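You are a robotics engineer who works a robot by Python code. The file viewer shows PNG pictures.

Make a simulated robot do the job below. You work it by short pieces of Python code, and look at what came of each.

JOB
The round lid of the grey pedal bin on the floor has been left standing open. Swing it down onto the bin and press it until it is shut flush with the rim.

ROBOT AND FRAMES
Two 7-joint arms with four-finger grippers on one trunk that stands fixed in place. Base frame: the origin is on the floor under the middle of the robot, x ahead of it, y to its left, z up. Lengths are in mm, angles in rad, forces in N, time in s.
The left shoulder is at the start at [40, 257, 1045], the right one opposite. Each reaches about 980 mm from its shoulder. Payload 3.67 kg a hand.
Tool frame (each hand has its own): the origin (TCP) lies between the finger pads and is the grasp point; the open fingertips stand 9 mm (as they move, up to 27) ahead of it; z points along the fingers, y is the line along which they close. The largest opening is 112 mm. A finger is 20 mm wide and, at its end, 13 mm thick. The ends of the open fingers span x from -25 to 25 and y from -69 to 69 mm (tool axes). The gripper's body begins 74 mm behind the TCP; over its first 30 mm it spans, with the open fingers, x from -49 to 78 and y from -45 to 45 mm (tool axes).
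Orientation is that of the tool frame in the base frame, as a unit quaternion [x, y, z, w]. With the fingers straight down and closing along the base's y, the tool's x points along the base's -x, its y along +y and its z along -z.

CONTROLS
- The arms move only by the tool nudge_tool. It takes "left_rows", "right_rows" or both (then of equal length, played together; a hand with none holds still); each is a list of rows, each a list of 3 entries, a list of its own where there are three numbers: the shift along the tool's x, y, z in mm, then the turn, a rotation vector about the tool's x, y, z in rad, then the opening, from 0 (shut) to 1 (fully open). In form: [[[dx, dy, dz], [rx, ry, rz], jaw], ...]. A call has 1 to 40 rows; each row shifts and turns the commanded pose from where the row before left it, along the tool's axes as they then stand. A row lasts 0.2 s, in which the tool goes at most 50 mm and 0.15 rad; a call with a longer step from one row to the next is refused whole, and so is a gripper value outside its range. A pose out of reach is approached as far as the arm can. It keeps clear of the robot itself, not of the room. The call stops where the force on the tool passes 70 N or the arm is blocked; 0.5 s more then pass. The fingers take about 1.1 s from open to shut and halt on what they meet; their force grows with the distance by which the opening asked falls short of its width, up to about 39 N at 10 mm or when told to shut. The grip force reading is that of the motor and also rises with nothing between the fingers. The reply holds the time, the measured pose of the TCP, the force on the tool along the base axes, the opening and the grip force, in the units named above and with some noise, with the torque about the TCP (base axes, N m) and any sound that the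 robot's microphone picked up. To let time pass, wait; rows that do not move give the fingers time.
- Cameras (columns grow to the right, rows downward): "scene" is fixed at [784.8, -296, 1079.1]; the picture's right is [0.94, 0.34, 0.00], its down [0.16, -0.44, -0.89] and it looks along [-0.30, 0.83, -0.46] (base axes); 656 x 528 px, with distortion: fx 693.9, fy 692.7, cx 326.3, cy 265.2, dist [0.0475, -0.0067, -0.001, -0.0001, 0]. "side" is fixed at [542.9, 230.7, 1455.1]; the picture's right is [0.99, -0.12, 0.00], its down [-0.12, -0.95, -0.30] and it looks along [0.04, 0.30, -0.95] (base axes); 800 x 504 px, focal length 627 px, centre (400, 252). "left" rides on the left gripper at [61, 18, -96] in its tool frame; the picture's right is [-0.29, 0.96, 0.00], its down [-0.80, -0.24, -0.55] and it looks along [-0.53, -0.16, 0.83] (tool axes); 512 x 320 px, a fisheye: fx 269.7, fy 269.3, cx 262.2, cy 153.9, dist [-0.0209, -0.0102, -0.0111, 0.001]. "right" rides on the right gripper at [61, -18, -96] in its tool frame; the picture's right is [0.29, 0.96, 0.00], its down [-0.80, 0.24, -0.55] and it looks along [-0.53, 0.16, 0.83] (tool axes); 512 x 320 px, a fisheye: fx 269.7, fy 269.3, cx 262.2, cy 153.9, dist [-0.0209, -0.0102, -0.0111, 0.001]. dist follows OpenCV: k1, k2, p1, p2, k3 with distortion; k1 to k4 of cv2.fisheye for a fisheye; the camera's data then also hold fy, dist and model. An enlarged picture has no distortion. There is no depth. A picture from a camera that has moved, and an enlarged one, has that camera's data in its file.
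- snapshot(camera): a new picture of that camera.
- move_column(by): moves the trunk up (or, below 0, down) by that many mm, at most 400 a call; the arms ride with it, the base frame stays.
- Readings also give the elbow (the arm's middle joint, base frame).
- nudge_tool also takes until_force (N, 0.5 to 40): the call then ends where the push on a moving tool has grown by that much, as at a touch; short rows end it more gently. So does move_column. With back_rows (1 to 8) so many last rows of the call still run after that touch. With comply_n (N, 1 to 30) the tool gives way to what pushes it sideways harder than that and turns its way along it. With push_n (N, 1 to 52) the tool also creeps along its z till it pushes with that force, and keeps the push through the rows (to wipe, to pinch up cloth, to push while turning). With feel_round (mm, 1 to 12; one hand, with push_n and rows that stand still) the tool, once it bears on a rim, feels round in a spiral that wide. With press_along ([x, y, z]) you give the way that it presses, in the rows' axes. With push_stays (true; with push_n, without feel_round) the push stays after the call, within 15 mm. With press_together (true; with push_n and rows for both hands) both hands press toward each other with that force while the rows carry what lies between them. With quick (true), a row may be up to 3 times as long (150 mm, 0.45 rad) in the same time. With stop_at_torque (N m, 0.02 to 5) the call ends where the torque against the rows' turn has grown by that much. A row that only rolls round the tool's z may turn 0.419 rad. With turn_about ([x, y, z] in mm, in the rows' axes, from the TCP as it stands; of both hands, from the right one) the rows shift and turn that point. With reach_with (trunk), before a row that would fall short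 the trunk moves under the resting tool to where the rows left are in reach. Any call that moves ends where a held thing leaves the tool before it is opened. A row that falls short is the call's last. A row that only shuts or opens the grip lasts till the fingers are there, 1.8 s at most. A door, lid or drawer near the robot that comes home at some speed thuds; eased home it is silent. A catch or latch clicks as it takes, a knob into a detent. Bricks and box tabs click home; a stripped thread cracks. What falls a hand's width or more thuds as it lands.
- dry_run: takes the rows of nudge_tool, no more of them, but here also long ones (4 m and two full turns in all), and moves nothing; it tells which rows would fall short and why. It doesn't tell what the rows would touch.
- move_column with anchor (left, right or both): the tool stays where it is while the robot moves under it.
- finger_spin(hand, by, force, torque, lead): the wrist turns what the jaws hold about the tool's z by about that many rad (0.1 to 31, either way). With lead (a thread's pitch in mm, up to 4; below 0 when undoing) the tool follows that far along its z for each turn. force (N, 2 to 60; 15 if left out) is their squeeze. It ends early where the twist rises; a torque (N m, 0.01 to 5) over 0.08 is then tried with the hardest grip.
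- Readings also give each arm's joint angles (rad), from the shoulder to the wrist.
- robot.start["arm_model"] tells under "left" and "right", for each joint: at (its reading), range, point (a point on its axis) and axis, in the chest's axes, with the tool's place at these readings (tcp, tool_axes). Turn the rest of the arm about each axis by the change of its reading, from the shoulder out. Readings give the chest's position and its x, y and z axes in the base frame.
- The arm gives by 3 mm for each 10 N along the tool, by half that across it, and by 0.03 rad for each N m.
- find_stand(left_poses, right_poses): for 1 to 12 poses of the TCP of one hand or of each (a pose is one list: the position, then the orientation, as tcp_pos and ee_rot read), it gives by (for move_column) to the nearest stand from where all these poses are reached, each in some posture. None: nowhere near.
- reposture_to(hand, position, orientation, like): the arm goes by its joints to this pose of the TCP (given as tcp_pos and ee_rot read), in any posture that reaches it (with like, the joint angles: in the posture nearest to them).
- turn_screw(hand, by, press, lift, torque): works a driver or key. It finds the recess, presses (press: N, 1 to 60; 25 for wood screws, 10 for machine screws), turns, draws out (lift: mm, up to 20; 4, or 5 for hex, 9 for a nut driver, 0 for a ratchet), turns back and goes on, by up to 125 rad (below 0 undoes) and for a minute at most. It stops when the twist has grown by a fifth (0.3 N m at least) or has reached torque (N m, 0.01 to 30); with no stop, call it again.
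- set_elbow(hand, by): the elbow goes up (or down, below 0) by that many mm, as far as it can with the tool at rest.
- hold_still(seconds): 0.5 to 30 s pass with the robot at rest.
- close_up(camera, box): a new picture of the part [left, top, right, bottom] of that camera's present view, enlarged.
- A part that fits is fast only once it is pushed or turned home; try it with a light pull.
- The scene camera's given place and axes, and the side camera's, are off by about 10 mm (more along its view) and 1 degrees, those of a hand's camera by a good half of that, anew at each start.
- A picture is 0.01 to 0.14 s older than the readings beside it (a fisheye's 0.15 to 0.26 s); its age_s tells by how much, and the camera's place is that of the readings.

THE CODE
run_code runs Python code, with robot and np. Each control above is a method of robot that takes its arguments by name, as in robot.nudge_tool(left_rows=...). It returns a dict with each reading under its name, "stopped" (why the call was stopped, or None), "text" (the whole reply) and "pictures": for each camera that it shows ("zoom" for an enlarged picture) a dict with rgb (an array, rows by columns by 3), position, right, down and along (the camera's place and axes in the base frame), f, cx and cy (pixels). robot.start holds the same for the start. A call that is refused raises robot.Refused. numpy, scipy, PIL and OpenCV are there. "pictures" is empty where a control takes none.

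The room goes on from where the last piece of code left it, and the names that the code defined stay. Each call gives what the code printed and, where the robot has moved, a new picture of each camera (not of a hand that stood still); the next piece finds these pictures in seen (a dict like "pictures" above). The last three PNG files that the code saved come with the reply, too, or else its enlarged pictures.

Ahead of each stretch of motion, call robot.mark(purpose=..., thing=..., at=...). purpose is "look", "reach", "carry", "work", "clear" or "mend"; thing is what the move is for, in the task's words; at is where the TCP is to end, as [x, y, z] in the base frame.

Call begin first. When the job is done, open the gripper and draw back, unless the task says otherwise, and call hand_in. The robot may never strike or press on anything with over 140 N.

Request:
begin()

```text
The code runs in /workdir/runs/start0.
t: 0.0
left_tcp_pos: [447.0, 539.6, 855.2]
left_ee_rot: [-0.001, 1.0, -0.001, -0.001]
left_wrist_force: [-0.5, 0.8, 0.4]
left_moment: [0.0, 0.0, 0.02]
left_finger_gap: 112.0
left_gripper_force: 0.1
left_joint angles: [0.393, 1.749, -0.412, 1.892, 1.721, -1.504, 0.248]
left_elbow: [49.3, 605.8, 1102.5]
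right_tcp_pos: [507.5, 25.9, 796.5]
right_ee_rot: [0.001, 1.0, 0.0, 0.001]
right_wrist_force: [0.3, -0.6, 0.0]
right_moment: [0.01, 0.01, -0.01]
right_finger_gap: 112.1
right_gripper_force: 0.1
right_joint angles: [1.292, 0.353, -1.325, 1.714, -1.815, 1.747, -1.834]
right_elbow: [368.6, -346.8, 958.9]
trunk travel left (down, up): [-165.0, 349.0]
chest position: [4.0, 2.3, 1044.4]
chest axes: [[1.0, 0.0004, -0.004], [-0.0004, 1.0, -0.0021], [0.004, 0.0022, 1.0]]
at 0 s; pictures: scene, right, left, side
```

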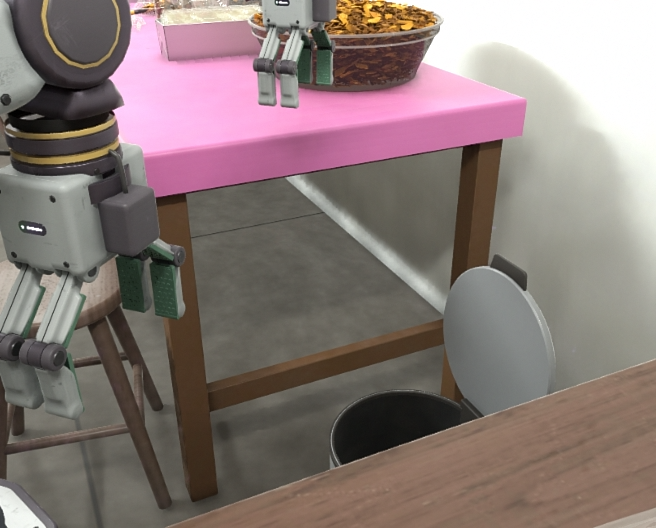

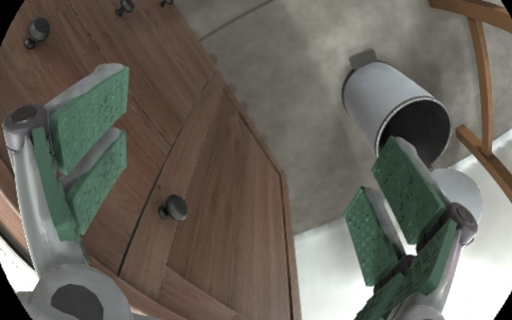

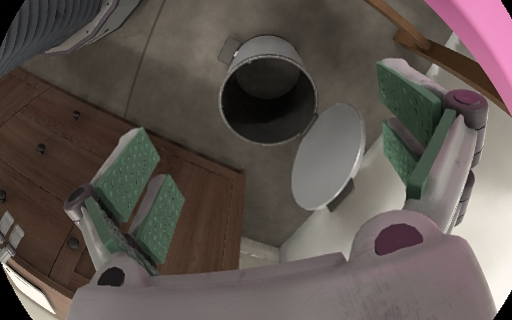

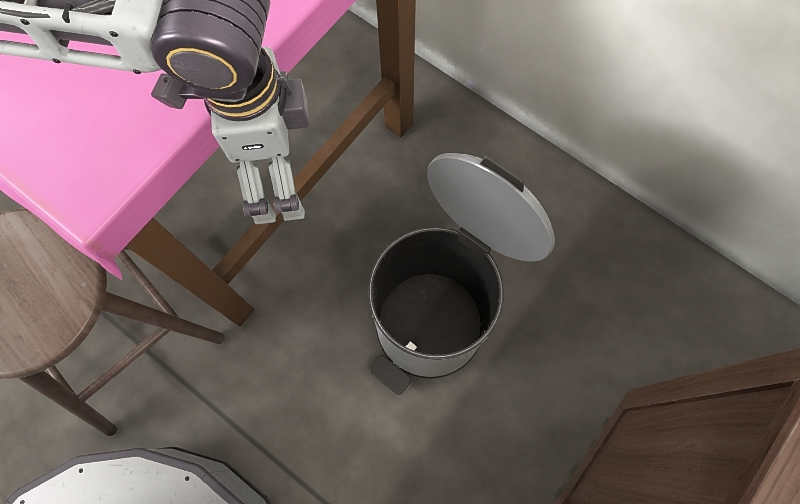

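```python
from PIL import Image
print(robot.start.keys())
for k,p in robot.start['pictures'].items():
    print(k,{a:b for a,b in p.items() if a!='rgb'})
print(robot.start['arm_model'])
z1=robot.close_up(camera='side',box=[330,130,600,410])['pictures']['zoom']
z2=robot.close_up(camera='scene',box=[310,240,580,480])['pictures']['zoom']
z3=robot.close_up(camera='left',box=[200,20,390,220])['pictures']['zoom']
for i,z in enumerate([z1,z2,z3]):
    print(z['rgb'].shape,{a:b for a,b in z.items() if a!='rgb'})
    Image.fromarray(z['rgb']).save(f'z{i+1}.png')
```

```text
dict_keys(['stopped', 'text', 't', 'left_tcp_pos', 'left_ee_rot', 'left_wrist_force', 'left_moment', 'left_finger_gap', 'left_gripper_force', 'left_joint angles', 'left_elbow', 'right_tcp_pos', 'right_ee_rot', 'right_wrist_force', 'right_moment', 'right_finger_gap', 'right_gripper_force', 'right_joint angles', 'right_elbow', 'trunk travel left (down, up)', 'chest position', 'chest axes', 'pictures', 'arm_model'])
scene {'position': array([ 784.8, -296. , 1079.1]), 'right': array([0.9408, 0.3389, 0.    ]), 'down': array([ 0.1575, -0.4371, -0.8855]), 'along': array([-0.3001,  0.8331, -0.4646]), 'f': 693.9, 'cx': 326.3, 'cy': 265.2, 'fy': 692.7, 'dist': array([ 0.0475, -0.0067, -0.001 , -0.0001,  0.    ]), 'model': 'radial', 'age_s': 0.044}
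right {'position': array([446.9,   9. , 893.1]), 'right': array([-0.2899,  0.9571, -0.0013]), 'down': array([0.7969, 0.2422, 0.5535]), 'along': array([ 0.53  ,  0.1594, -0.8329]), 'f': 269.7, 'cx': 262.2, 'cy': 153.9, 'fy': 269.3, 'dist': array([-0.0209, -0.0102, -0.0111,  0.001 ]), 'model': 'fisheye', 'age_s': 0.228}
left {'position': array([386.4, 558.3, 950.4]), 'right': array([ 2.881e-01,  9.576e-01, -5.000e-04]), 'down': array([ 0.7979, -0.2397,  0.5532]), 'along': array([ 0.5295, -0.1598, -0.8331]), 'f': 269.7, 'cx': 262.2, 'cy': 153.9, 'fy': 269.3, 'dist': array([-0.0209, -0.0102, -0.0111,  0.001 ]), 'model': 'fisheye', 'age_s': 0.17}
side {'position': array([ 542.9,  230.7, 1455.1]), 'right': array([ 0.9922, -0.1243,  0.    ]), 'down': array([-0.1187, -0.947 , -0.2986]), 'along': array([ 0.0371,  0.2963, -0.9544]), 'f': 627.0, 'cx': 400.0, 'cy': 252.0, 'age_s': 0.051}
{'left': {'at': [0.39357, 1.74847, -0.4126, 1.89194, 1.72072, -1.5043, 0.24714], 'range': [[-1.15192, 2.96706], [-0.40143, 2.56563], [-2.56563, 2.56563], [0.03491, 2.51327], [-2.86234, 2.86234], [-2.00713, 2.00713], [-3.00197, 3.00197]], 'point': [[35.8, 178.8, 1.4], [35.8, 254.3, 1.6], [28.6, 358.0, 19.0], [44.1, 602.4, 59.3], [175.9, 602.2, 56.5], [438.9, 536.1, 40.1], [439.3, 536.3, -14.9]], 'axis': [[0.0, -1.0, -0.0021], [0.922, -0.0008, 0.3871], [0.0684, -0.9839, -0.1651], [-0.0206, 0.164, -0.9862], [-0.9681, 0.2432, 0.0607], [-0.2439, -0.9698, -0.0047], [-0.0067, -0.0032, 1.0]], 'slides': [False, False, False, False, False, False, False], 'tcp': [440.4, 536.8, -181.4], 'tool_axes': [[-1.0, -0.0007, -0.0067], [-0.0008, 1.0, 0.0032], [0.0067, 0.0032, -1.0]]}, 'right': {'at': [1.29207, 0.35203, -1.3247, 1.71339, -1.81497, 1.7469, -1.83521], 'range': [[-1.15192, 2.96706], [-0.40143, 2.56563], [-2.56563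, 2.56563], [0.03491, 2.51327], [-2.86234, 2.86234], [-2.00713, 2.00713], [-3.00197, 3.00197]], 'point': [[35.8, -183.3, 0.7], [35.8, -258.8, 0.5], [131.1, -295.1, -26.4], [365.9, -350.3, -84.5], [429.3, -235.7, -69.0], [498.8, 22.3, -19.9], [499.1, 22.5, -74.9]], 'axis': [[0.0, -1.0, -0.0021], [-0.2712, 0.0021, -0.9625], [0.9035, -0.3442, -0.2554], [0.1823, -0.2307, 0.9558], [0.2556, 0.9498, 0.1805], [-0.9654, 0.2609, -0.0059], [0.0071, 0.0036, -1.0]], 'slides': [False, False, False, False, False, False, False], 'tcp': [500.3, 23.1, -241.4], 'tool_axes': [[-1.0, -0.0004, -0.0071], [-0.0004, 1.0, 0.0036], [0.0071, 0.0036, -1.0]]}}
(504, 800, 3) {'position': array([ 542.9,  230.7, 1455.1]), 'right': array([ 0.9922, -0.1243,  0.    ]), 'down': array([-0.1187, -0.947 , -0.2986]), 'along': array([ 0.0371,  0.2963, -0.9544]), 'f': 1128.5, 'cx': 283.0, 'cy': 219.6, 'age_s': 0.051}
(527, 656, 3) {'position': array([ 784.8, -296. , 1079.1]), 'right': array([0.9408, 0.3389, 0.    ]), 'down': array([ 0.1575, -0.4371, -0.8855]), 'along': array([-0.3001,  0.8331, -0.4646]), 'f': 1527.1, 'cx': 68.3, 'cy': 55.4, 'age_s': 0.044}
(512, 512, 3) {'position': array([386.4, 558.3, 950.4]), 'right': array([ 2.881e-01,  9.576e-01, -5.000e-04]), 'down': array([ 0.7979, -0.2397,  0.5532]), 'along': array([ 0.5295, -0.1598, -0.8331]), 'f': 582.2, 'cx': 163.4, 'cy': 352.2, 'age_s': 0.17}
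at 0 s; pictures: z1.png, z2.png, z3.png
```

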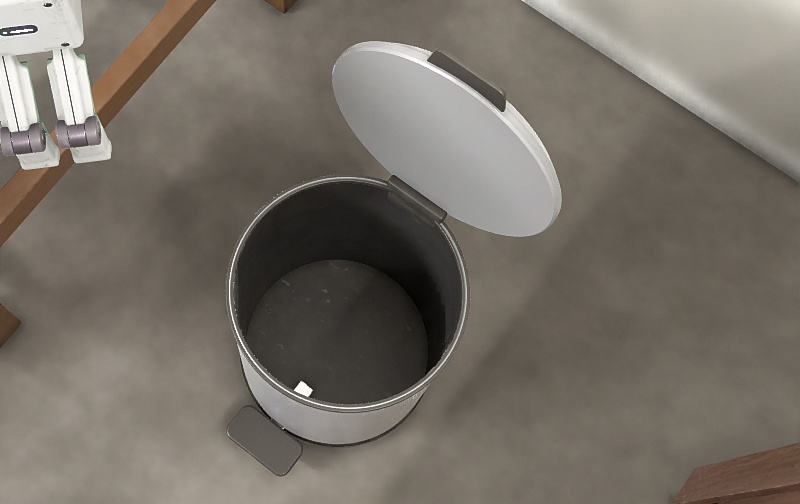

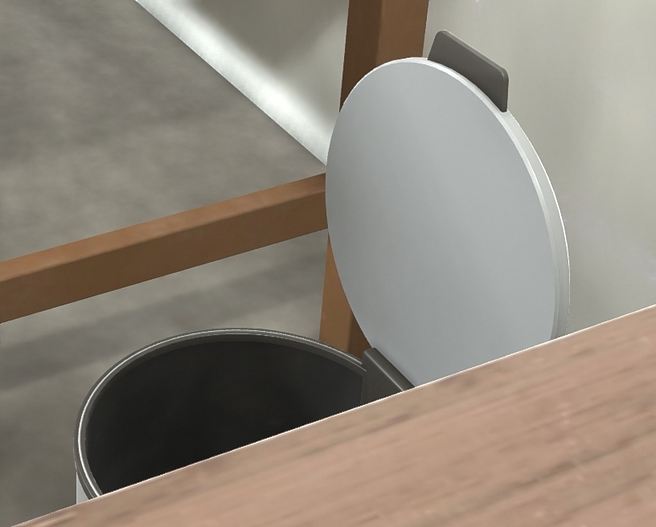

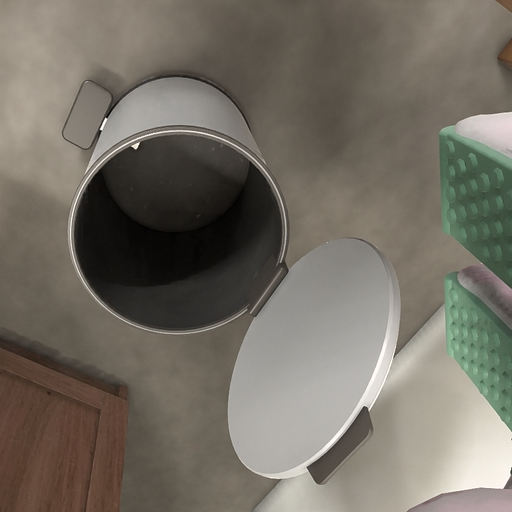

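```python
from scipy.optimize import least_squares
from scipy.spatial.transform import Rotation as Rot
import cv2
def ray(c,u,v):
    if 'dist' in c:
        K=np.array([[c['f'],0,c['cx']],[0,c['fy'],c['cy']],[0,0,1]])
        pt=np.array([[[u,v]]],float)
        x,y=(cv2.fisheye.undistortPoints(pt,K,np.array(c['dist'])) if c['model']=='fisheye' else cv2.undistortPoints(pt,K,np.array(c['dist'])))[0,0]
    else:
        x,y=(u-c['cx'])/c['f'],(v-c['cy'])/c['f']
    d=c['along']+x*c['right']+y*c['down']; return np.array(c['position']),d/np.linalg.norm(d)
def proj(c,P):
    P=np.atleast_2d(P)-c['position']
    X=np.stack([P@c['right'],P@c['down'],P@c['along']],1)
    if 'dist' in c:
        K=np.array([[c['f'],0,c['cx']],[0,c['fy'],c['cy']],[0,0,1]])
        if c['model']=='fisheye': return cv2.fisheye.projectPoints(X[None],np.zeros(3),np.zeros(3),K,np.array(c['dist']))[0][0]
        return cv2.projectPoints(X,np.zeros(3),np.zeros(3),K,np.array(c['dist']))[0][:,0]
    return np.stack([c['cx']+c['f']*X[:,0]/X[:,2],c['cy']+c['f']*X[:,1]/X[:,2]],1)
def tri(obs):
    A=np.zeros((3,3));b=np.zeros(3)
    for c,u,v in obs:
        o,d=ray(c,u,v);M=np.eye(3)-np.outer(d,d);A+=M;b+=M@o
    P=np.linalg.solve(A,b)
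    return P.round(1),[np.linalg.norm(np.cross(P-ray(c,u,v)[0],ray(c,u,v)[1])).round(1) for c,u,v in obs]
def onz(c,u,v,z):
    o,d=ray(c,u,v);return o+d*(z-o[2])/d[2]
print('tab base L',tri([(z1,428,61),(z2,428,58),(z3,367,406)]))
print('tab base R',tri([(z1,503,110),(z2,504,112),(z3,307,467)]))
print('tab tip L',tri([(z1,437,51),(z2,441,30),(z3,374,434)]))
print('tab tip R',tri([(z1,507,96),(z2,508,72),(z3,321,485)]))
print('hinge L',tri([(z1,392,176),(z2,370,348),(z3,286,264)]))
print('hinge R',tri([(z1,446,213),(z3,253,316)]))
rim={0:[(228,285),(238,246),(268,205),(310,182),(350,177),(385,181),(459,244),(468,290),(456,344),(425,384),(380,406),(340,411),(295,401),(255,370),(235,330)],
1:[(75,440),(82,405),(110,370),(160,341),(230,328),(290,333),(340,348),(78,470)],
2:[(68,232),(80,186),(120,142),(175,125),(230,138),(270,172),(289,225),(235,321),(185,334),(130,322),(85,283)]}
lid={0:[(332,80),(340,58),(375,49),(410,54),(530,144),(550,185),(554,215),(540,233),(515,237),(480,230),(375,162),(345,120)],
1:[(326,190),(335,125),(360,82),(410,61),(520,143),(543,205),(555,280),(552,335),(355,325),(335,260)],
2:[(228,405),(238,355),(300,260),(340,238),(370,250),(388,290),(384,350),(370,390),(290,469),(262,475),(238,455)]}
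Z=[z1,z2,z3]
def circ_res(C,n,R,pts):
    r=[]
    for k,l in pts.items():
        for u,v in l:
            o,d=ray(Z[k],u,v);P=o+d*((C-o)@n)/(d@n);r.append((np.linalg.norm(P-C)-R)*(abs(d@n))**.5)
    return np.array(r)
s=least_squares(lambda p:circ_res(p[:3],np.array([0,0,1.]),p[3],rim),[640,480,300,120]);print(s.x,s.fun.round(1))
def nn(a,b):return np.array([np.cos(a)*np.cos(b),np.sin(a)*np.cos(b),np.sin(b)])
s2=least_squares(lambda p:circ_res(p[:3],nn(p[4],p[5]),p[3],lid),[750,600,430,120,0.8,-0.3]);print(s2.x,np.degrees(s2.x[4:]),s2.fun.round(1))
```

```text
tab base L (array([706.8, 623.4, 603. ]), [np.float64(8.4), np.float64(5.7), np.float64(6.7)])
tab base R (array([761.1, 570.9, 601. ]), [np.float64(6.7), np.float64(5.4), np.float64(6.4)])
tab tip L (array([712.5, 620.8, 626.5]), [np.float64(7.4), np.float64(5.2), np.float64(5.9)])
tab tip R (array([759.9, 575.7, 625. ]), [np.float64(8.8), np.float64(6.9), np.float64(7.6)])
hinge L (array([692.4, 605.6, 371.4]), [np.float64(10.4), np.float64(5.7), np.float64(9.0)])
hinge R (array([753.5, 560.8, 344.2]), [np.float64(1.0), np.float64(1.0)])
[634.52372926 496.6375822  359.98219313 121.01965472] [ -8.1 -10.2 -10.1  -8.8  -7.   -2.3   5.7   5.6   6.4   7.2   5.6   5.3
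   4.4   0.4  -5.8   1.5   3.3   4.3   6.1   7.3   7.3   6.9   1.4  -4.5
  -1.8   3.1   6.    5.2   4.1   2.3  -3.8  -9.  -12.6 -10.4]
[ 7.26423253e+02  5.87963064e+02  4.84665846e+02  1.21709023e+02
  7.90072202e-01 -7.41530768e-02] [45.26780271 -4.24865834] [-4.3 -3.9 -3.   1.3  4.8  3.1  4.6  4.8  3.8  3.   0.6 -3.7  0.2  3.2
  4.7  5.   3.6 -0.6 -3.3 -3.8 -0.4 -2.3 -2.3 -0.9  1.   3.2  0.2 -0.7
 -0.4 -0.4 -7.1 -4.7 -4.7]
at 0 s; pictures: none, as the robot has not moved
```

```python
z4=robot.close_up(camera='side',box=[200,110,340,240])['pictures']['zoom']
z5=robot.close_up(camera='scene',box=[230,0,370,120])['pictures']['zoom']
z6=robot.close_up(camera='right',box=[325,40,500,230])['pictures']['zoom']
for i,z in zip([4,5,6],[z4,z5,z6]):
    print(z['rgb'].shape,{a:b for a,b in z.items() if a in('f','cx','cy')})
    Image.fromarray(z['rgb']).save(f'z{i}.png')
T=np.array(robot.start['left_tcp_pos'])
pts=np.array([T+[sx*25,sy*y,-9] for sx in(-1,1) for sy in (-1,1) for y in (56,69)])
print(pts);print(proj(z4,pts).round(),proj(z5,pts).round())
```

```text
(504, 800, 3) {'f': 2430.7, 'cx': 904.0, 'cy': 550.5}
(527, 656, 3) {'f': 3085.5, 'cx': 444.5, 'cy': 1171.7}
(512, 512, 3) {'f': 412.2, 'cx': -98.3, 'cy': 312.2}
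[[422.  483.6 846.2]
 [422.  470.6 846.2]
 [422.  595.6 846.2]
 [422.  608.6 846.2]
 [472.  483.6 846.2]
 [472.  470.6 846.2]
 [472.  595.6 846.2]
 [472.  608.6 846.2]]
[[339. 389.]
 [342. 434.]
 [317.  20.]
 [315. -20.]
 [525. 367.]
 [529. 412.]
 [494.   1.]
 [491. -40.]] [[170. 489.]
 [151. 501.]
 [319. 398.]
 [334. 389.]
 [336. 506.]
 [318. 518.]
 [470. 412.]
 [484. 402.]]
at 0 s; pictures: z4.png, z5.png, z6.png
```

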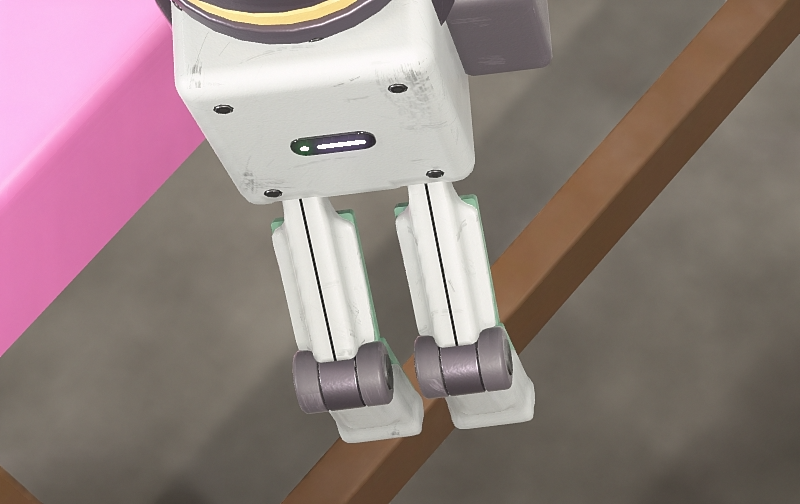

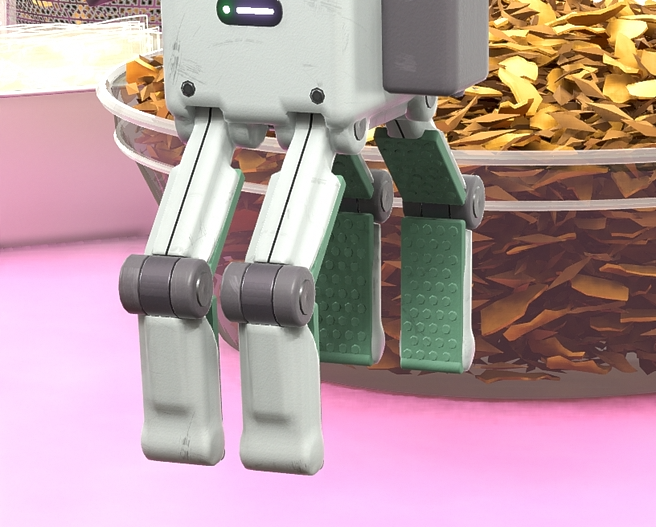

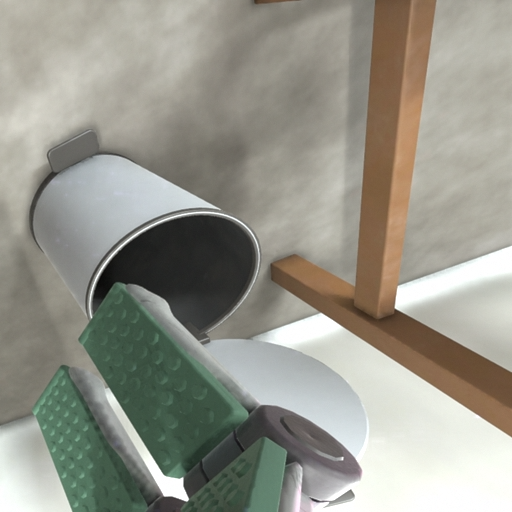

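```python
S=robot.start['pictures']
def corr(c,q):
    c=dict(c);R=Rot.from_rotvec(q[3:]).as_matrix()
    c['position']=c['position']+q[:3]
    for k in('right','down','along'):c[k]=R@c[k]
    return c
def cres(c,C,n,R,l):
    e1=np.cross(n,[1,0.2,0.1]);e1/=np.linalg.norm(e1);e2=np.cross(n,e1)
    t=np.linspace(0,2*np.pi,721);uv=proj(c,C+R*(np.outer(np.cos(t),e1)+np.outer(np.sin(t),e2)))
    out=[]
    for p in np.array(l,float):
        i=np.argmin(np.linalg.norm((uv[:-1]+uv[1:])/2-p,axis=1));d=uv[i+1]-uv[i];d/=np.linalg.norm(d)
        w=p-uv[i];out.append(d[0]*w[1]-d[1]*w[0])
    return out
ptobs=[[(0,428,61),(1,428,58),(2,367,406)],[(0,503,110),(1,504,112),(2,307,467)],[(0,437,51),(1,441,30),(2,374,434)],[(0,507,96),(1,508,72),(2,321,485)],[(0,392,176),(1,370,348),(2,286,264)],[(0,446,213),(2,253,316)]]
rim6=[(86,298),(98,267),(135,230),(190,208),(235,218),(260,250),(252,289),(220,324)]
bot={0:[(246,385),(320,446),(350,446),(390,432),(415,408)],2:[(112,104),(140,82),(180,74),(220,85),(248,116)]}
bot6=[(29,215),(36,190),(110,154),(128,160),(35,242)]
def res(p):
    q=p[:24].reshape(4,6);m=p[24:]
    cs=[corr(z1,q[0]),corr(z2,q[1]),corr(z3,q[2]),corr(z6,q[3])]
    r=[]
    up=np.array([0,0,1.])
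    for k in rim:r+=cres(cs[k],m[:3],up,m[3],rim[k])
    r+=cres(cs[3],m[:3],up,m[3],rim6)
    for k in lid:r+=cres(cs[k],m[4:7],nn(m[8],m[9]),m[7],lid[k])
    B=np.array([m[0],m[1],5.])
    for k in bot:r+=list(0.5*np.array(cres(cs[k],B,up,m[10],bot[k])))
    r+=list(0.5*np.array(cres(cs[3],B,up,m[10],bot6)))
    P=m[11:].reshape(-1,3)
    for X,ob in zip(P,ptobs):
        for k,u,v in ob:r+=list((proj(cs[k],X)[0]-[u,v])*.6)
    c=corr(z5,q[1])
    for X,uv in [((422,470.6,846.2),(143,461)),((472,470.6,846.2),(310,476)),((472,595.6,846.2),(463,373))]: r+=list((proj(c,np.array(X))[0]-uv)/6)
    c=corr(z4,q[0])
    for X,uv in [((422,470.6,846.2),(342,446)),((472,470.6,846.2),(535,423))]: r+=list((proj(c,np.array(X))[0]-uv)/6)
    sg=np.array([[8]*3+[.012]*3]*2+[[4]*3+[.007]*3]*2)
    return np.concatenate([r,(q/sg).ravel()])
p0=np.concatenate([np.zeros(24),s.x,s2.x,[121],np.array([[706,623,603],[761,571,601],[712,621,626],[760,575,625],[692,605,371],[750,555,371]]).ravel()])
xs=np.concatenate([np.tile([1,1,1,.001,.001,.001],4),np.ones(8),[.01,.01],np.ones(19)])
sol=least_squares(res,p0,x_scale=xs)
np.set_printoptions(suppress=True,precision=3,linewidth=150)
Q=sol.x[:24].reshape(4,6);m=sol.x[24:]
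print(Q);print('rim',m[:4],'lid',m[4:8],np.degrees(m[8:10]),m[10]);print(m[11:].reshape(-1,3));print(np.sqrt(np.mean(sol.fun**2)),abs(sol.fun).max())
print(np.sqrt(np.diag(np.linalg.inv(sol.jac.T@sol.jac)))[24:35])
side=corr(S['side'],Q[0]);scene=corr(S['scene'],Q[1]);lc=corr(S['left'],Q[2]);rc=corr(S['right'],Q[3])
print('wall',onz(side,416,56,0),onz(side,799,305,0))
print('table corner near',tri([(side,88,246),(scene,143,156)]), 'leg feet',onz(side,402,137,0),onz(side,240,326,0))
print('cabinet',tri([(side,628,391),(lc,245,171),(rc,284,173)]),onz(side,628,391,0))
```

```text
[[ 6.577  4.247  2.22  -0.006  0.016 -0.011]
 [ 7.152 -5.236  2.813 -0.017  0.006 -0.   ]
 [-1.899 -2.491  5.16  -0.011  0.003 -0.003]
 [ 3.618  5.911 -4.401 -0.005  0.004 -0.002]]
rim [632.614 490.307 345.364 122.096] lid [727.19  582.186 475.168 121.799] [44.719 -5.768] 124.1295813002371
[[710.086 620.346 591.349]
 [764.456 565.778 590.788]
 [716.179 617.759 615.353]
 [763.334 570.819 615.585]
 [693.498 600.48  355.948]
 [741.655 550.633 362.643]]
0.9847274807170713 2.7252523906908204
[2.245 2.426 3.483 0.721 2.124 2.617 2.729 0.737 0.005 0.005 1.433]
wall [ 703.827 1216.768    0.   ] [1495.936  418.159    0.   ]
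table corner near (array([202.9, 515.5, 741.9]), [np.float64(7.1), np.float64(7.1)]) leg feet [633.849 983.65    0.   ] [189.127 550.044   0.   ]
cabinet (array([1033.1,  275.8,   48.5]), [np.float64(4.1), np.float64(10.3), np.float64(6.6)]) [1053.499  279.711    0.   ]
at 0 s; pictures: none, as the robot has not moved
```

```python
C0=np.array([m[0],m[1],0.]);az=m[8]
A=np.array([np.cos(az),np.sin(az),0]);Tt=np.array([-np.sin(az),np.cos(az),0]);K=np.array([0,0,1.])
HS,HZ=124.1,351.3
def W(s_,z_,t_=0):return C0+s_*A+t_*Tt+z_*K
def stz(P):P=np.array(P)-C0;return np.array([P@A,P@Tt,P[2]])
def L(th,r,n,t_=0):
    th=np.radians(th);return W(HS-r*np.cos(th)+n*np.sin(th),HZ+r*np.sin(th)+n*np.cos(th),t_)
def ori(phi):
    p=np.radians(phi);z=np.sin(p)*A-np.cos(p)*K
    return Rot.from_matrix(np.stack([Tt,np.cross(z,Tt),z],1))
def mkrows(p,R,poses):
    rows=[];p=np.array(p,float)
    for P,Rn,j in poses:
        rows.append([R.inv().apply(P-p).tolist(),(R.inv()*Rn).as_rotvec().tolist(),float(j)]);p=np.array(P,float);R=Rn
    return rows
def cur(r):return np.array(r['left_tcp_pos']),Rot.from_quat(r['left_ee_rot'])
R1=ori(25);zt=R1.apply([0,0,1])
Pc=L(95.8,225,6.5)-26*zt;Pp=Pc-70*zt
print(Pc,Pp)
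p,R=cur(robot.start)
N=13;poses=[]
ctrl=Pp-60*zt
for i in range(1,N+1):
    u=i/N;w=u*u*(3-2*u);w=.5*w+.5*u
    P=(1-w)**2*p+2*w*(1-w)*(0.35*p+0.65*ctrl+np.array([0,0,15]))+w*w*Pp
    poses.append((P,R*Rot.from_rotvec(w*(R.inv()*R1).as_rotvec()),1-w*(1-.62)))
rows1=mkrows(p,R,poses)
print([round(np.linalg.norm(r[0])) for r in rows1],[round(np.linalg.norm(r[1]),2) for r in rows1])
test=poses+[(Pc,R1,.45)]
for th,phi in [(80,28),(60,35),(40,42),(20,45),(0,45)]:
    Rn=ori(phi);test.append((L(th,235,-5)-26*Rn.apply([0,0,1]),Rn,.4))
print(robot.dry_run(left_rows=mkrows(p,R,test))['text'])
```

```text
[733.74  590.445 598.055] [712.719 569.629 661.497]
[17, 22, 26, 29, 31, 32, 32, 31, 29, 27, 24, 20, 15] [np.float64(0.04), np.float64(0.06), np.float64(0.07), np.float64(0.08), np.float64(0.08), np.float64(0.09), np.float64(0.09), np.float64(0.09), np.float64(0.08), np.float64(0.08), np.float64(0.07), np.float64(0.06), np.float64(0.04)]
every row is in reach
at 0 s; pictures: scene, side
```

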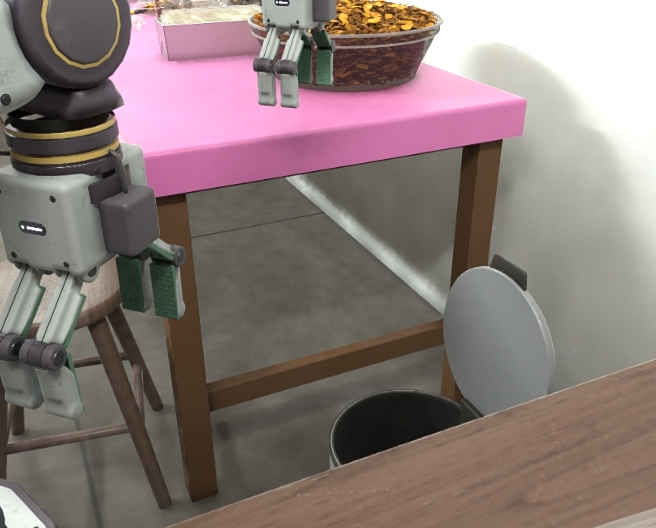

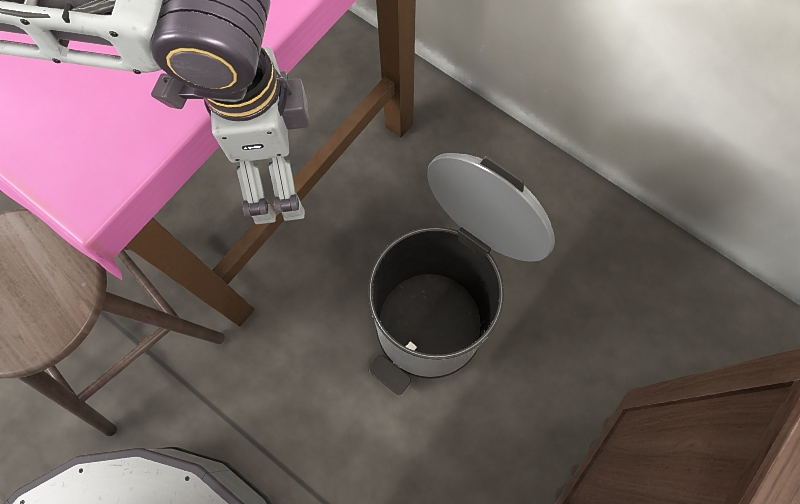

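```python
robot.mark(purpose='reach',thing='lid of the pedal bin',at=Pc.round().tolist())
r=robot.nudge_tool(left_rows=rows1);print(r['text'])
print(stz(r['left_elbow']),stz(r['left_tcp_pos']))
y1=robot.close_up(camera='scene',box=[420,150,580,330])['pictures']['zoom']
y2=robot.close_up(camera='left',box=[150,60,380,290])['pictures']['zoom']
for i,z in enumerate([y1,y2]):
    Image.fromarray(z['rgb']).save(f'y{i+1}.png')
PT=m[11:].reshape(-1,3)
print(proj(corr(y1,Q[1]),PT).round(),proj(y2,PT).round())
```

```text
t: 3.7
left_tcp_pos: [712.2, 569.9, 664.7]
left_ee_rot: [0.377, 0.9, 0.201, 0.083]
left_wrist_force: [0.0, 0.3, 0.5]
left_moment: [0.0, 0.03, 0.02]
left_finger_gap: 71.3
left_gripper_force: 0.0
left_joint angles: [0.824, 0.84, -0.737, 1.115, 0.707, -1.267, -0.661]
left_elbow: [237.4, 501.8, 890.6]
right_tcp_pos: [507.7, 25.6, 796.8]
right_ee_rot: [0.001, 1.0, -0.001, 0.0]
right_wrist_force: [0.3, -0.8, 0.0]
right_moment: [-0.05, 0.0, -0.02]
right_finger_gap: 112.1
right_gripper_force: 0.0
right_joint angles: [1.293, 0.351, -1.325, 1.714, -1.813, 1.749, -1.834]
right_elbow: [372.0, -350.4, 958.2]
left joints allow a turn about the tool's z of: [2.443, -4.538]
trunk travel left (down, up): [-165.0, 349.0]
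chest position: [4.5, 2.6, 1042.7]
chest axes: [[1.0, 0.0, -0.005], [0.0, 1.0, -0.0018], [0.005, 0.0018, 1.0]]
[-272.741  286.249  890.6  ] [112.555   0.557 664.7  ]
[[301. 341.]
 [401. 412.]
 [318. 303.]
 [406. 361.]
 [222. 728.]
 [299. 796.]] [[215. -31.]
 [277. 167.]
 [259. -10.]
 [312. 178.]
 [ 65. -21.]
 [109.  74.]]
at 4 s; pictures: scene, left, side, y1.png, y2.png
```

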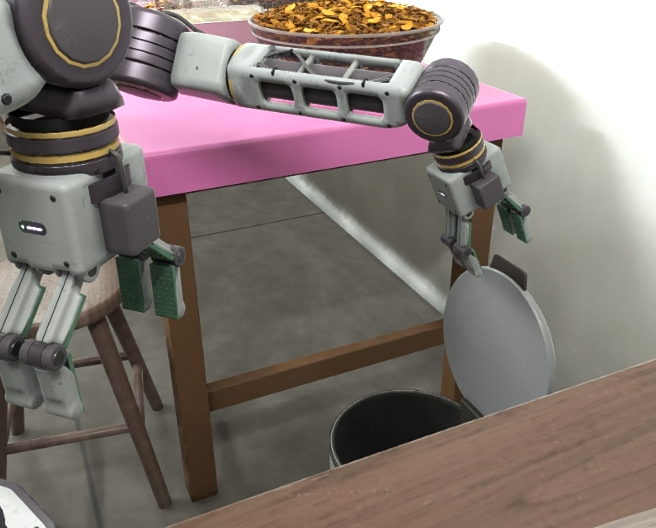

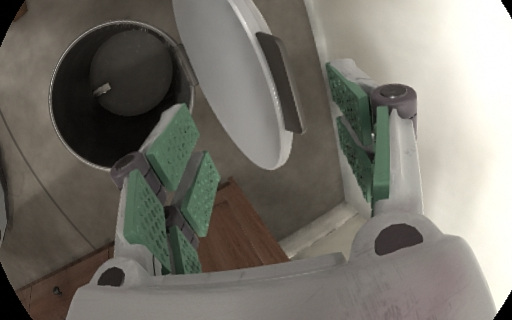

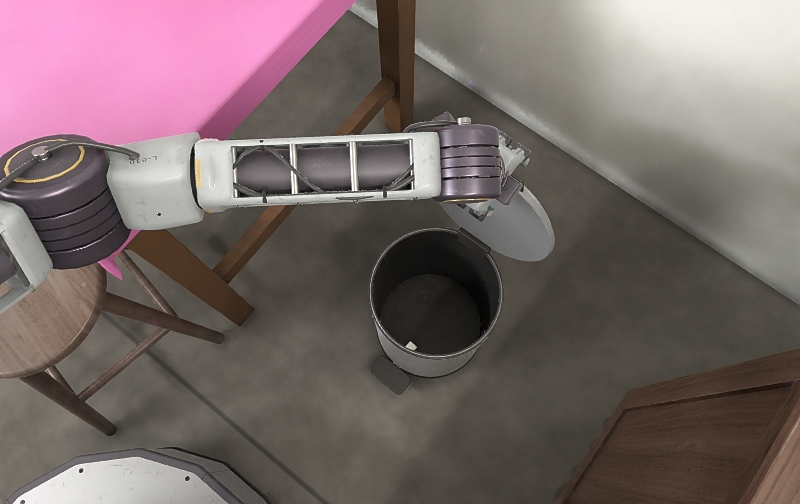

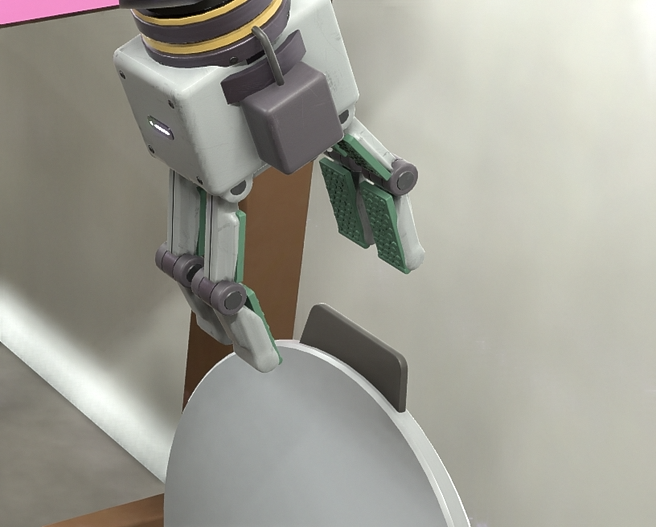

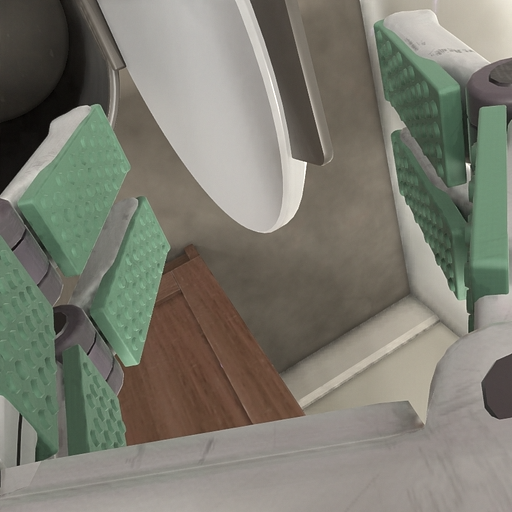

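```python
r1=r
y3=robot.close_up(camera='left',box=[160,0,340,180])['pictures']['zoom']
y4=robot.close_up(camera='left',box=[40,10,210,180])['pictures']['zoom']
Image.fromarray(y3['rgb']).resize((1024,1024),Image.LANCZOS).save('y3.png')
Image.fromarray(y4['rgb']).resize((1024,1024),Image.LANCZOS).save('y4.png')
for zz in (700,725,750,775):
    print(zz,'side corner',stz(onz(side,86,243,zz)),'edge',stz(onz(side,205,117,zz)),stz(onz(side,315,0,zz)),'| scene',stz(onz(scene,146,155,zz)),stz(onz(scene,526,99,zz)), 'other edge',stz(onz(side,0,174,zz)))
AM=robot.start['arm_model']['left']
def fk(q,rd):
    pts=np.array(AM['point'],float);ax=np.array(AM['axis'],float);tcp=np.array(AM['tcp'],float);Ta=np.array(AM['tool_axes'],float)
    for i in range(7):
        Rr=Rot.from_rotvec(ax[i]*(q[i]-AM['at'][i]));o=pts[i].copy()
        pts[i+1:]=(pts[i+1:]-o)@Rr.as_matrix().T+o;ax[i+1:]=ax[i+1:]@Rr.as_matrix().T;tcp=Rr.apply(tcp-o)+o;Ta=Rr.apply(Ta)
    Ca=np.array(rd['chest axes']);c=np.array(rd['chest position'])
    return pts@Ca+c,tcp@Ca+c,Ta@Ca
q=np.array(r['left_joint angles']);print(fk(q,r)[0][3],fk(q,r)[1])
def ik(q0,P,Rn):
    def f(q):
        _,t,Ta=fk(q,r);return np.concatenate([t-P,300*(Ta-Rn.as_matrix().T).ravel(),3*(q-q0)])
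    return least_squares(f,q0).x
for P,Rn,j in test[13:]:
    q=ik(q,P,Rn);pts,t,_=fk(q,r);print(q.round(2),'elbow',stz(pts[3]).round(),'wrist',stz(pts[5]).round())
```

```text
700 side corner [-296.455  353.926  700.   ] edge [-71.227 354.604 700.   ] [164.249 355.893 700.   ] | scene [-256.187  438.651  700.   ] [508.042 426.522 700.   ] other edge [-298.362  515.335  700.   ]
725 side corner [-294.55   338.184  725.   ] edge [-76.757 338.839 725.   ] [150.945 340.086 725.   ] | scene [-268.463  365.781  725.   ] [445.739 354.446 725.   ] other edge [-296.394  494.265  725.   ]
750 side corner [-292.645  322.441  750.   ] edge [-82.287 323.075 750.   ] [137.642 324.279 750.   ] | scene [-280.74  292.91  750.  ] [383.436 282.369 750.   ] other edge [-294.426  473.194  750.   ]
775 side corner [-290.74   306.699  775.   ] edge [-87.818 307.31  775.   ] [124.338 308.471 775.   ] | scene [-293.016  220.039  775.   ] [321.134 210.292 775.   ] other edge [-292.458  452.123  775.   ]
[240.495 504.122 890.77 ] [708.435 568.587 667.494]
[ 0.9   0.67 -0.77  0.73  0.68 -1.08 -0.79] elbow [-272.  225.  882.] wrist [ 49.   0. 799.]
[ 0.68  0.86 -0.77  1.24  0.62 -1.19 -0.49] elbow [-285.  308.  866.] wrist [-38.  -0. 800.]
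[ 0.49  0.93 -0.8   1.53  0.4  -1.19 -0.19] elbow [-306.  351.  853.] wrist [-140.   -0.  755.]
[ 0.36  0.89 -0.88  1.61  0.11 -1.19  0.06] elbow [-330.  359.  825.] wrist [-225.    0.  682.]
[ 0.3   0.77 -0.95  1.49 -0.1  -1.15  0.21] elbow [-356.  343.  792.] wrist [-273.    0.  602.]
[ 0.31  0.63 -1.    1.23 -0.21 -1.02  0.31] elbow [-380.  306.  762.] wrist [-286.    0.  521.]
at 4 s; pictures: y3.png, y4.png
```

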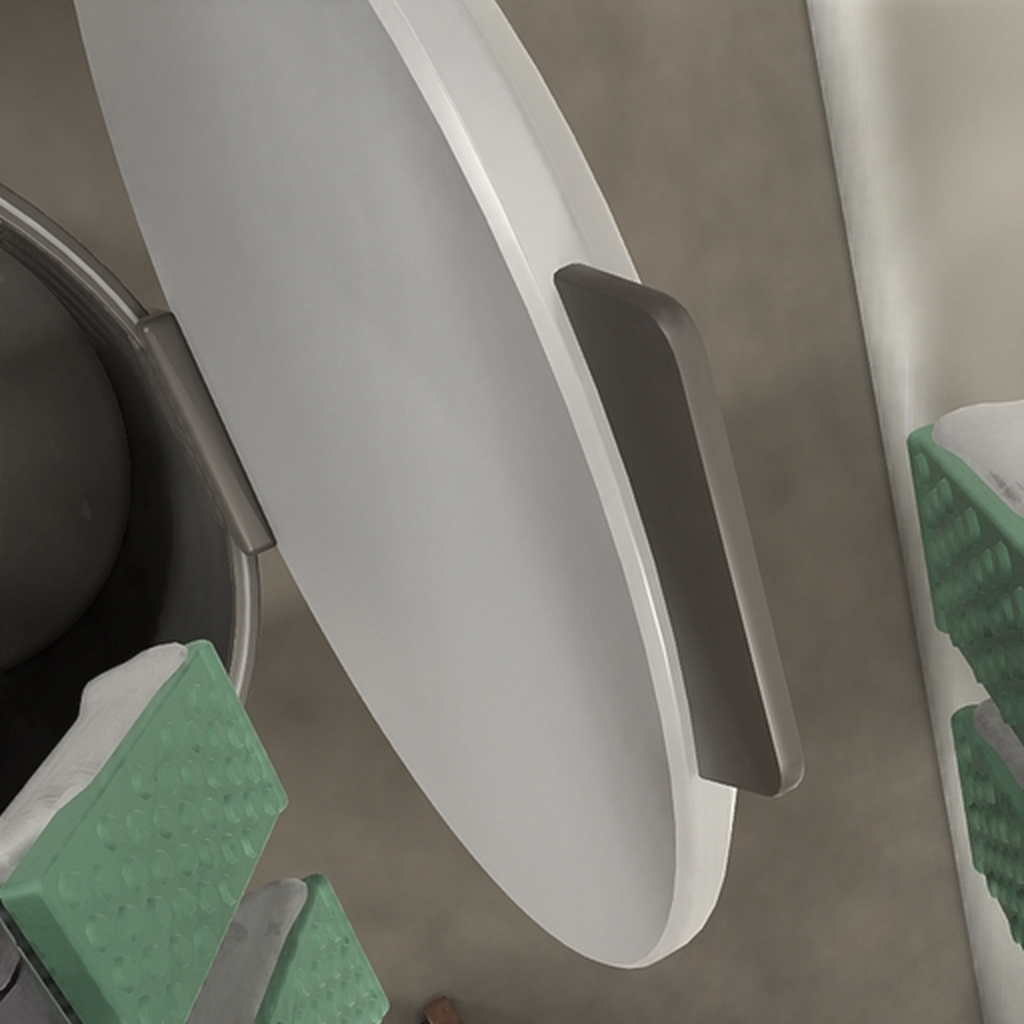

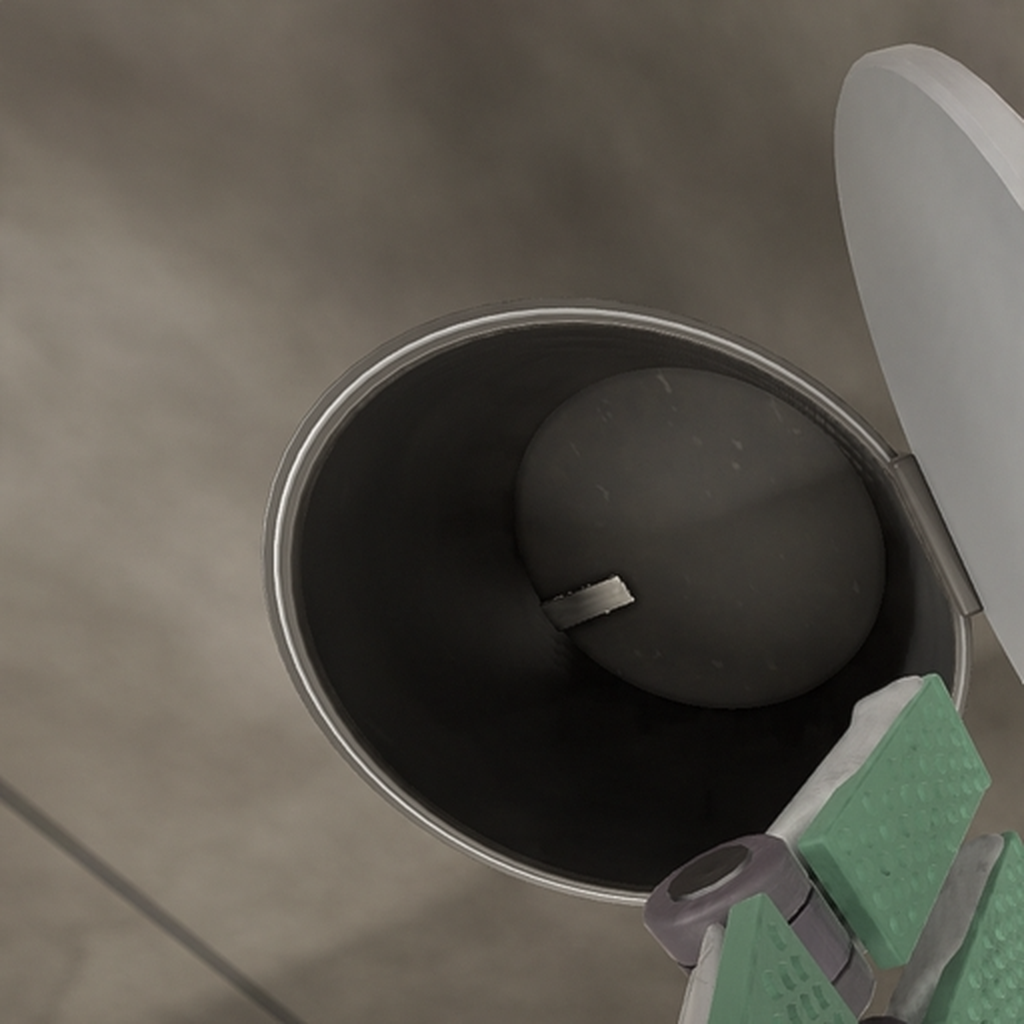

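```python
q=np.array(robot.start['left_joint angles'])
for P,Rn,j in poses:q=ik(q,P,Rn)
print('min-norm',q.round(2),stz(fk(q,r)[0][3]),'actual',r['left_joint angles'])
# refine
R0=Rot.from_quat(robot.start['left_ee_rot']);Rc=cur(r1)[1];dR=Rc*R0.inv()
rim4=np.array([(263,540),(285,450),(360,355),(460,312),(560,299),(680,313),(800,372),(880,441),(972,660),(600,901),(490,868),(380,795),(298,690),(270,610)])/2
lid4=np.array([(835,150),(845,85),(870,66),(848,250),(880,370),(1010,660)])/2
lid3=np.array([(78,10),(110,130),(150,260),(320,635),(430,795),(540,915),(625,966),(668,925),(676,830),(655,680),(600,500),(520,300),(440,130),(375,10)])/2
new=[(555,275),(698,777),(670,326),(783,797),(150,313),(256,553)]
pc,_=cur(r1)
def res2(p):
    ext=p[-1];p=p[:-1]
    rr=list(res(p));q=p[:24].reshape(4,6);m=p[24:]
    ql=np.concatenate([dR.apply(q[2,:3]),dR.apply(q[2,3:])])
    c3,c4=corr(y3,ql),corr(y4,ql)
    rr+=cres(c4,m[:3],K,m[3],rim4)
    rr+=cres(c4,m[4:7],nn(m[8],m[9]),m[7],lid4)+cres(c3,m[4:7],nn(m[8],m[9]),m[7],lid3)
    for X,uv in zip(m[11:].reshape(-1,3),new):rr+=list((proj(c3,X)[0]-np.array(uv)/2)*.25)
    for X,uv in [((25,-35.6,ext),(208,641)),((5,-35.6,ext),(289,803)),((25,35.6,ext),(907,437)),((-5,35.6,ext),(952,713)),((-5,-35.6,ext),(324,876))]:
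        rr+=list((proj(c3,pc+Rc.apply(X))[0]-np.array(uv)/2)*.2)
    c=corr(y1,q[1])
    for X,uv in [((-25,-35.6,ext),(283,363)),((-25,35.6,ext),(408,274))]:rr+=list((proj(c,pc+Rc.apply(X))[0]-uv)/3)
    return np.array(rr)
sol2=least_squares(res2,np.append(sol.x,24),x_scale=np.append(xs,1))
Q2=sol2.x[:24].reshape(4,6);m2=sol2.x[24:-1]
print(Q2,sol2.x[-1]);print('rim',stz(m2[:3]),m2[3],'lid',stz(m2[4:7]),m2[7],np.degrees(m2[8:10]),m2[10]);print(np.array([stz(x) for x in m2[11:].reshape(-1,3)]));print(np.sqrt(np.mean(sol2.fun**2)),abs(sol2.fun).max(),sol2.fun[-14:])
```

```text
min-norm [ 0.86  0.83 -0.78  1.07  0.73 -1.25 -0.66] [-266.446  279.348  894.611] actual [0.824, 0.84, -0.737, 1.115, 0.707, -1.267, -0.661]
[[ 3.802  1.047  2.949 -0.     0.009 -0.003]
 [ 9.713 -9.124 -5.671 -0.004  0.003  0.002]
 [-3.347  0.361  4.028 -0.014 -0.006  0.004]
 [ 5.1    7.697 -3.098 -0.001  0.001 -0.003]] 23.101719212454405
rim [  4.631  -0.485 350.088] 122.14672181849338 lid [137.031   0.433 476.554] 122.23962970719515 [45.113 -4.523] 121.79292893956877
[[150.563  39.987 593.236]
 [151.244 -37.298 592.43 ]
 [153.214  33.932 617.119]
 [153.991 -32.612 616.849]
 [124.414  35.885 360.777]
 [123.033 -32.553 369.537]]
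1.077160301017841 3.7144850172869983 [ 0.132 -0.401  0.004 -0.357 -0.178  0.084 -0.489  0.401  0.051 -0.429  0.869 -1.188 -0.225 -0.048]
at 4 s; pictures: none, as the robot has not moved
```

```python
corner=W(-293,740,328)
C0=np.array([m2[0],m2[1],0.]);az=m2[8]
A=np.array([np.cos(az),np.sin(az),0]);Tt=np.array([-np.sin(az),np.cos(az),0]);HS,HZ=124.4,352.3
cs_=stz(corner)
def dtab(P):
    a=stz(P);return np.linalg.norm([max(cs_[0]-a[0],0),max(cs_[1]-a[1],0),max(a[2]-cs_[2],0)])
def clr(pts):
    return min(dtab(pts[i]+u*(pts[j]-pts[i])) for i,j in[(1,3),(3,4),(4,5)] for u in np.linspace(0,1,12))
def sim(q,dz,sched):
    out=[]
    for th,phi in sched:
        Rn=ori(phi);P=L(th,235,-5)-26*Rn.apply([0,0,1])
        q=ik(q,P-dz*K,Rn);pts=fk(q,r)[0]+dz*K
        out.append((th,round(q[3],2).item(),round(clr(pts))))
    return out,stz(pts[3]).round(),q.round(2)
q0=np.array(r1['left_joint angles'])
sch=[(94.5,26),(80,28),(60,35),(40,42),(20,45),(0,45)]
for dz in(0,40,70):print('trunk',dz,sim(q0,dz,sch))
_,t0,T0=fk(q0,r)
for de in(-30,-45,100,150,200):
    def f(q):
        pts,t,Ta=fk(q,r);return np.concatenate([t-t0,300*(Ta-T0).ravel(),[pts[3][2]-890.7-de],1*(q-q0)])
    qq=least_squares(f,q0).x;print('elbow',de,stz(fk(qq,r)[0][3]).round(),round(clr(fk(qq,r)[0])),qq.round(2),sim(qq,0,sch))
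```

```text
trunk 0 ([(94.5, 0.87, 161), (80, 1.22, 127), (60, 1.52, 96), (40, 1.59, 61), (20, 1.48, 57), (0, 1.21, 87)], array([-381.,  306.,  763.]), array([ 0.32,  0.62, -1.  ,  1.21, -0.21, -1.02,  0.3 ]))
trunk 40 ([(94.5, 0.75, 195), (80, 1.13, 154), (60, 1.42, 118), (40, 1.48, 83), (20, 1.34, 81), (0, 1.02, 116)], array([-396.,  279.,  789.]), array([ 0.33,  0.53, -1.  ,  1.02, -0.27, -0.92,  0.35]))
trunk 70 ([(94.5, 0.63, 221), (80, 1.05, 174), (60, 1.35, 133), (40, 1.39, 100), (20, 1.23, 101), (0, 0.85, 143)], array([-408.,  251.,  810.]), array([ 0.35,  0.44, -1.01,  0.85, -0.33, -0.84,  0.4 ]))
elbow -30 [-287.  273.  861.] 134 [ 0.72  0.74 -0.49  1.12  0.54 -1.33 -0.75] ([(94.5, 0.87, 149), (80, 1.22, 100), (60, 1.52, 65), (40, 1.59, 56), (20, 1.48, 86), (0, 1.21, 117)], array([-419.,  310.,  739.]), array([ 0.18,  0.53, -0.73,  1.21, -0.33, -0.98,  0.15]))
elbow -45 [-296.  262.  846.] 126 [ 0.69  0.68 -0.36  1.12  0.45 -1.36 -0.81] ([(94.5, 0.87, 146), (80, 1.22, 92), (60, 1.52, 60), (40, 1.59, 75), (20, 1.48, 108), (0, 1.21, 135)], array([-442.,  307.,  727.]), array([ 0.12,  0.46, -0.6 ,  1.21, -0.4 , -0.96,  0.07]))
elbow 100 [-241.  291.  991.] 242 [ 1.35  0.97 -1.68  1.12  1.17 -1.02 -0.46] ([(94.5, 0.87, 226), (80, 1.22, 211), (60, 1.51, 182), (40, 1.59, 151), (20, 1.48, 129), (0, 1.21, 123)], array([-302.,  248.,  837.]), array([ 0.82,  0.68, -1.85,  1.21,  0.15, -1.03,  0.72]))
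elbow 150 [-235.  269. 1041.] 285 [ 1.64  0.9  -2.18  1.12  1.42 -0.87 -0.41] ([(94.5, 0.87, 263), (80, 1.22, 255), (60, 1.51, 227), (40, 1.59, 200), (20, 1.48, 184), (0, 1.21, 176)], array([-286.,  201.,  869.]), array([ 1.03,  0.59, -2.23,  1.21,  0.31, -0.99,  0.91]))
elbow 200 [-240.  224. 1091.] 325 [ 1.85  0.74 -2.67  1.12  1.77 -0.67 -0.42] ([(94.5, 0.87, 298), (80, 1.22, 305), (60, 1.51, 281), (40, 1.59, 259), (20, 1.48, 246), (0, 1.21, 233)], array([-287.,  144.,  896.]), array([ 1.19,  0.44, -2.59,  1.21,  0.48, -0.92,  1.12]))
at 4 s; pictures: none, as the robot has not moved
```

```python
R1=ori(26);zt=R1.apply([0,0,1]);Pc=L(94.5,227.3,11.5)-26*zt
robot.mark(purpose='reach',thing='lid of the pedal bin',at=Pc.round().tolist())
r=robot.set_elbow(hand='left',by=140);print(r['stopped'],r['left_elbow'],r['left_tcp_pos'],r['left_joint angles'])
def line(r,P1,Rn,j0,j1,N):
    p,R=cur(r);out=[]
    for i in range(1,N+1):
        u=i/N;w=.5*u+.5*u*u*(3-2*u)
        out.append((p+w*(P1-p),R*Rot.from_rotvec(w*(R.inv()*Rn).as_rotvec()),j0+w*(j1-j0)))
    return mkrows(p,R,out)
r=robot.nudge_tool(left_rows=line(r,Pc,R1,.62,.45,5));print(r['text']);print(Pc,stz(r['left_elbow']))
y1=robot.close_up(camera='scene',box=[420,180,580,340])['pictures']['zoom']
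```

```text
None [274.8, 520.2, 1030.7] [712.4, 569.8, 665.1] [1.574, 0.927, -2.061, 1.115, 1.356, -0.904, -0.417]
t: 8.5
left_tcp_pos: [735.8, 595.6, 599.5]
left_ee_rot: [0.372, 0.901, 0.205, 0.086]
left_wrist_force: [0.2, -0.3, 0.5]
left_moment: [-0.01, -0.01, 0.03]
left_finger_gap: 49.9
left_gripper_force: 0.1
left_joint angles: [1.379, 0.77, -1.988, 0.773, 1.463, -0.791, -0.571]
left_elbow: [306.0, 480.7, 980.7]
right_tcp_pos: [507.6, 25.6, 796.9]
right_ee_rot: [0.0, 1.0, -0.001, 0.0]
right_wrist_force: [-0.4, -1.1, 0.3]
right_moment: [-0.04, 0.01, -0.01]
right_finger_gap: 112.1
right_gripper_force: 0.1
right_joint angles: [1.293, 0.351, -1.325, 1.716, -1.815, 1.749, -1.833]
right_elbow: [372.0, -350.4, 958.2]
left joints allow a turn about the tool's z of: [2.443, -3.491]
trunk travel left (down, up): [-165.0, 349.0]
chest position: [4.7, 2.6, 1043.0]
chest axes: [[1.0, 0.0, -0.0052], [0.0, 1.0, -0.0018], [0.0052, 0.0018, 1.0]]
[736.668 594.042 601.366] [-241.927  225.145  980.7  ]
at 9 s; pictures: scene, left, side, 018_zoom.png
```

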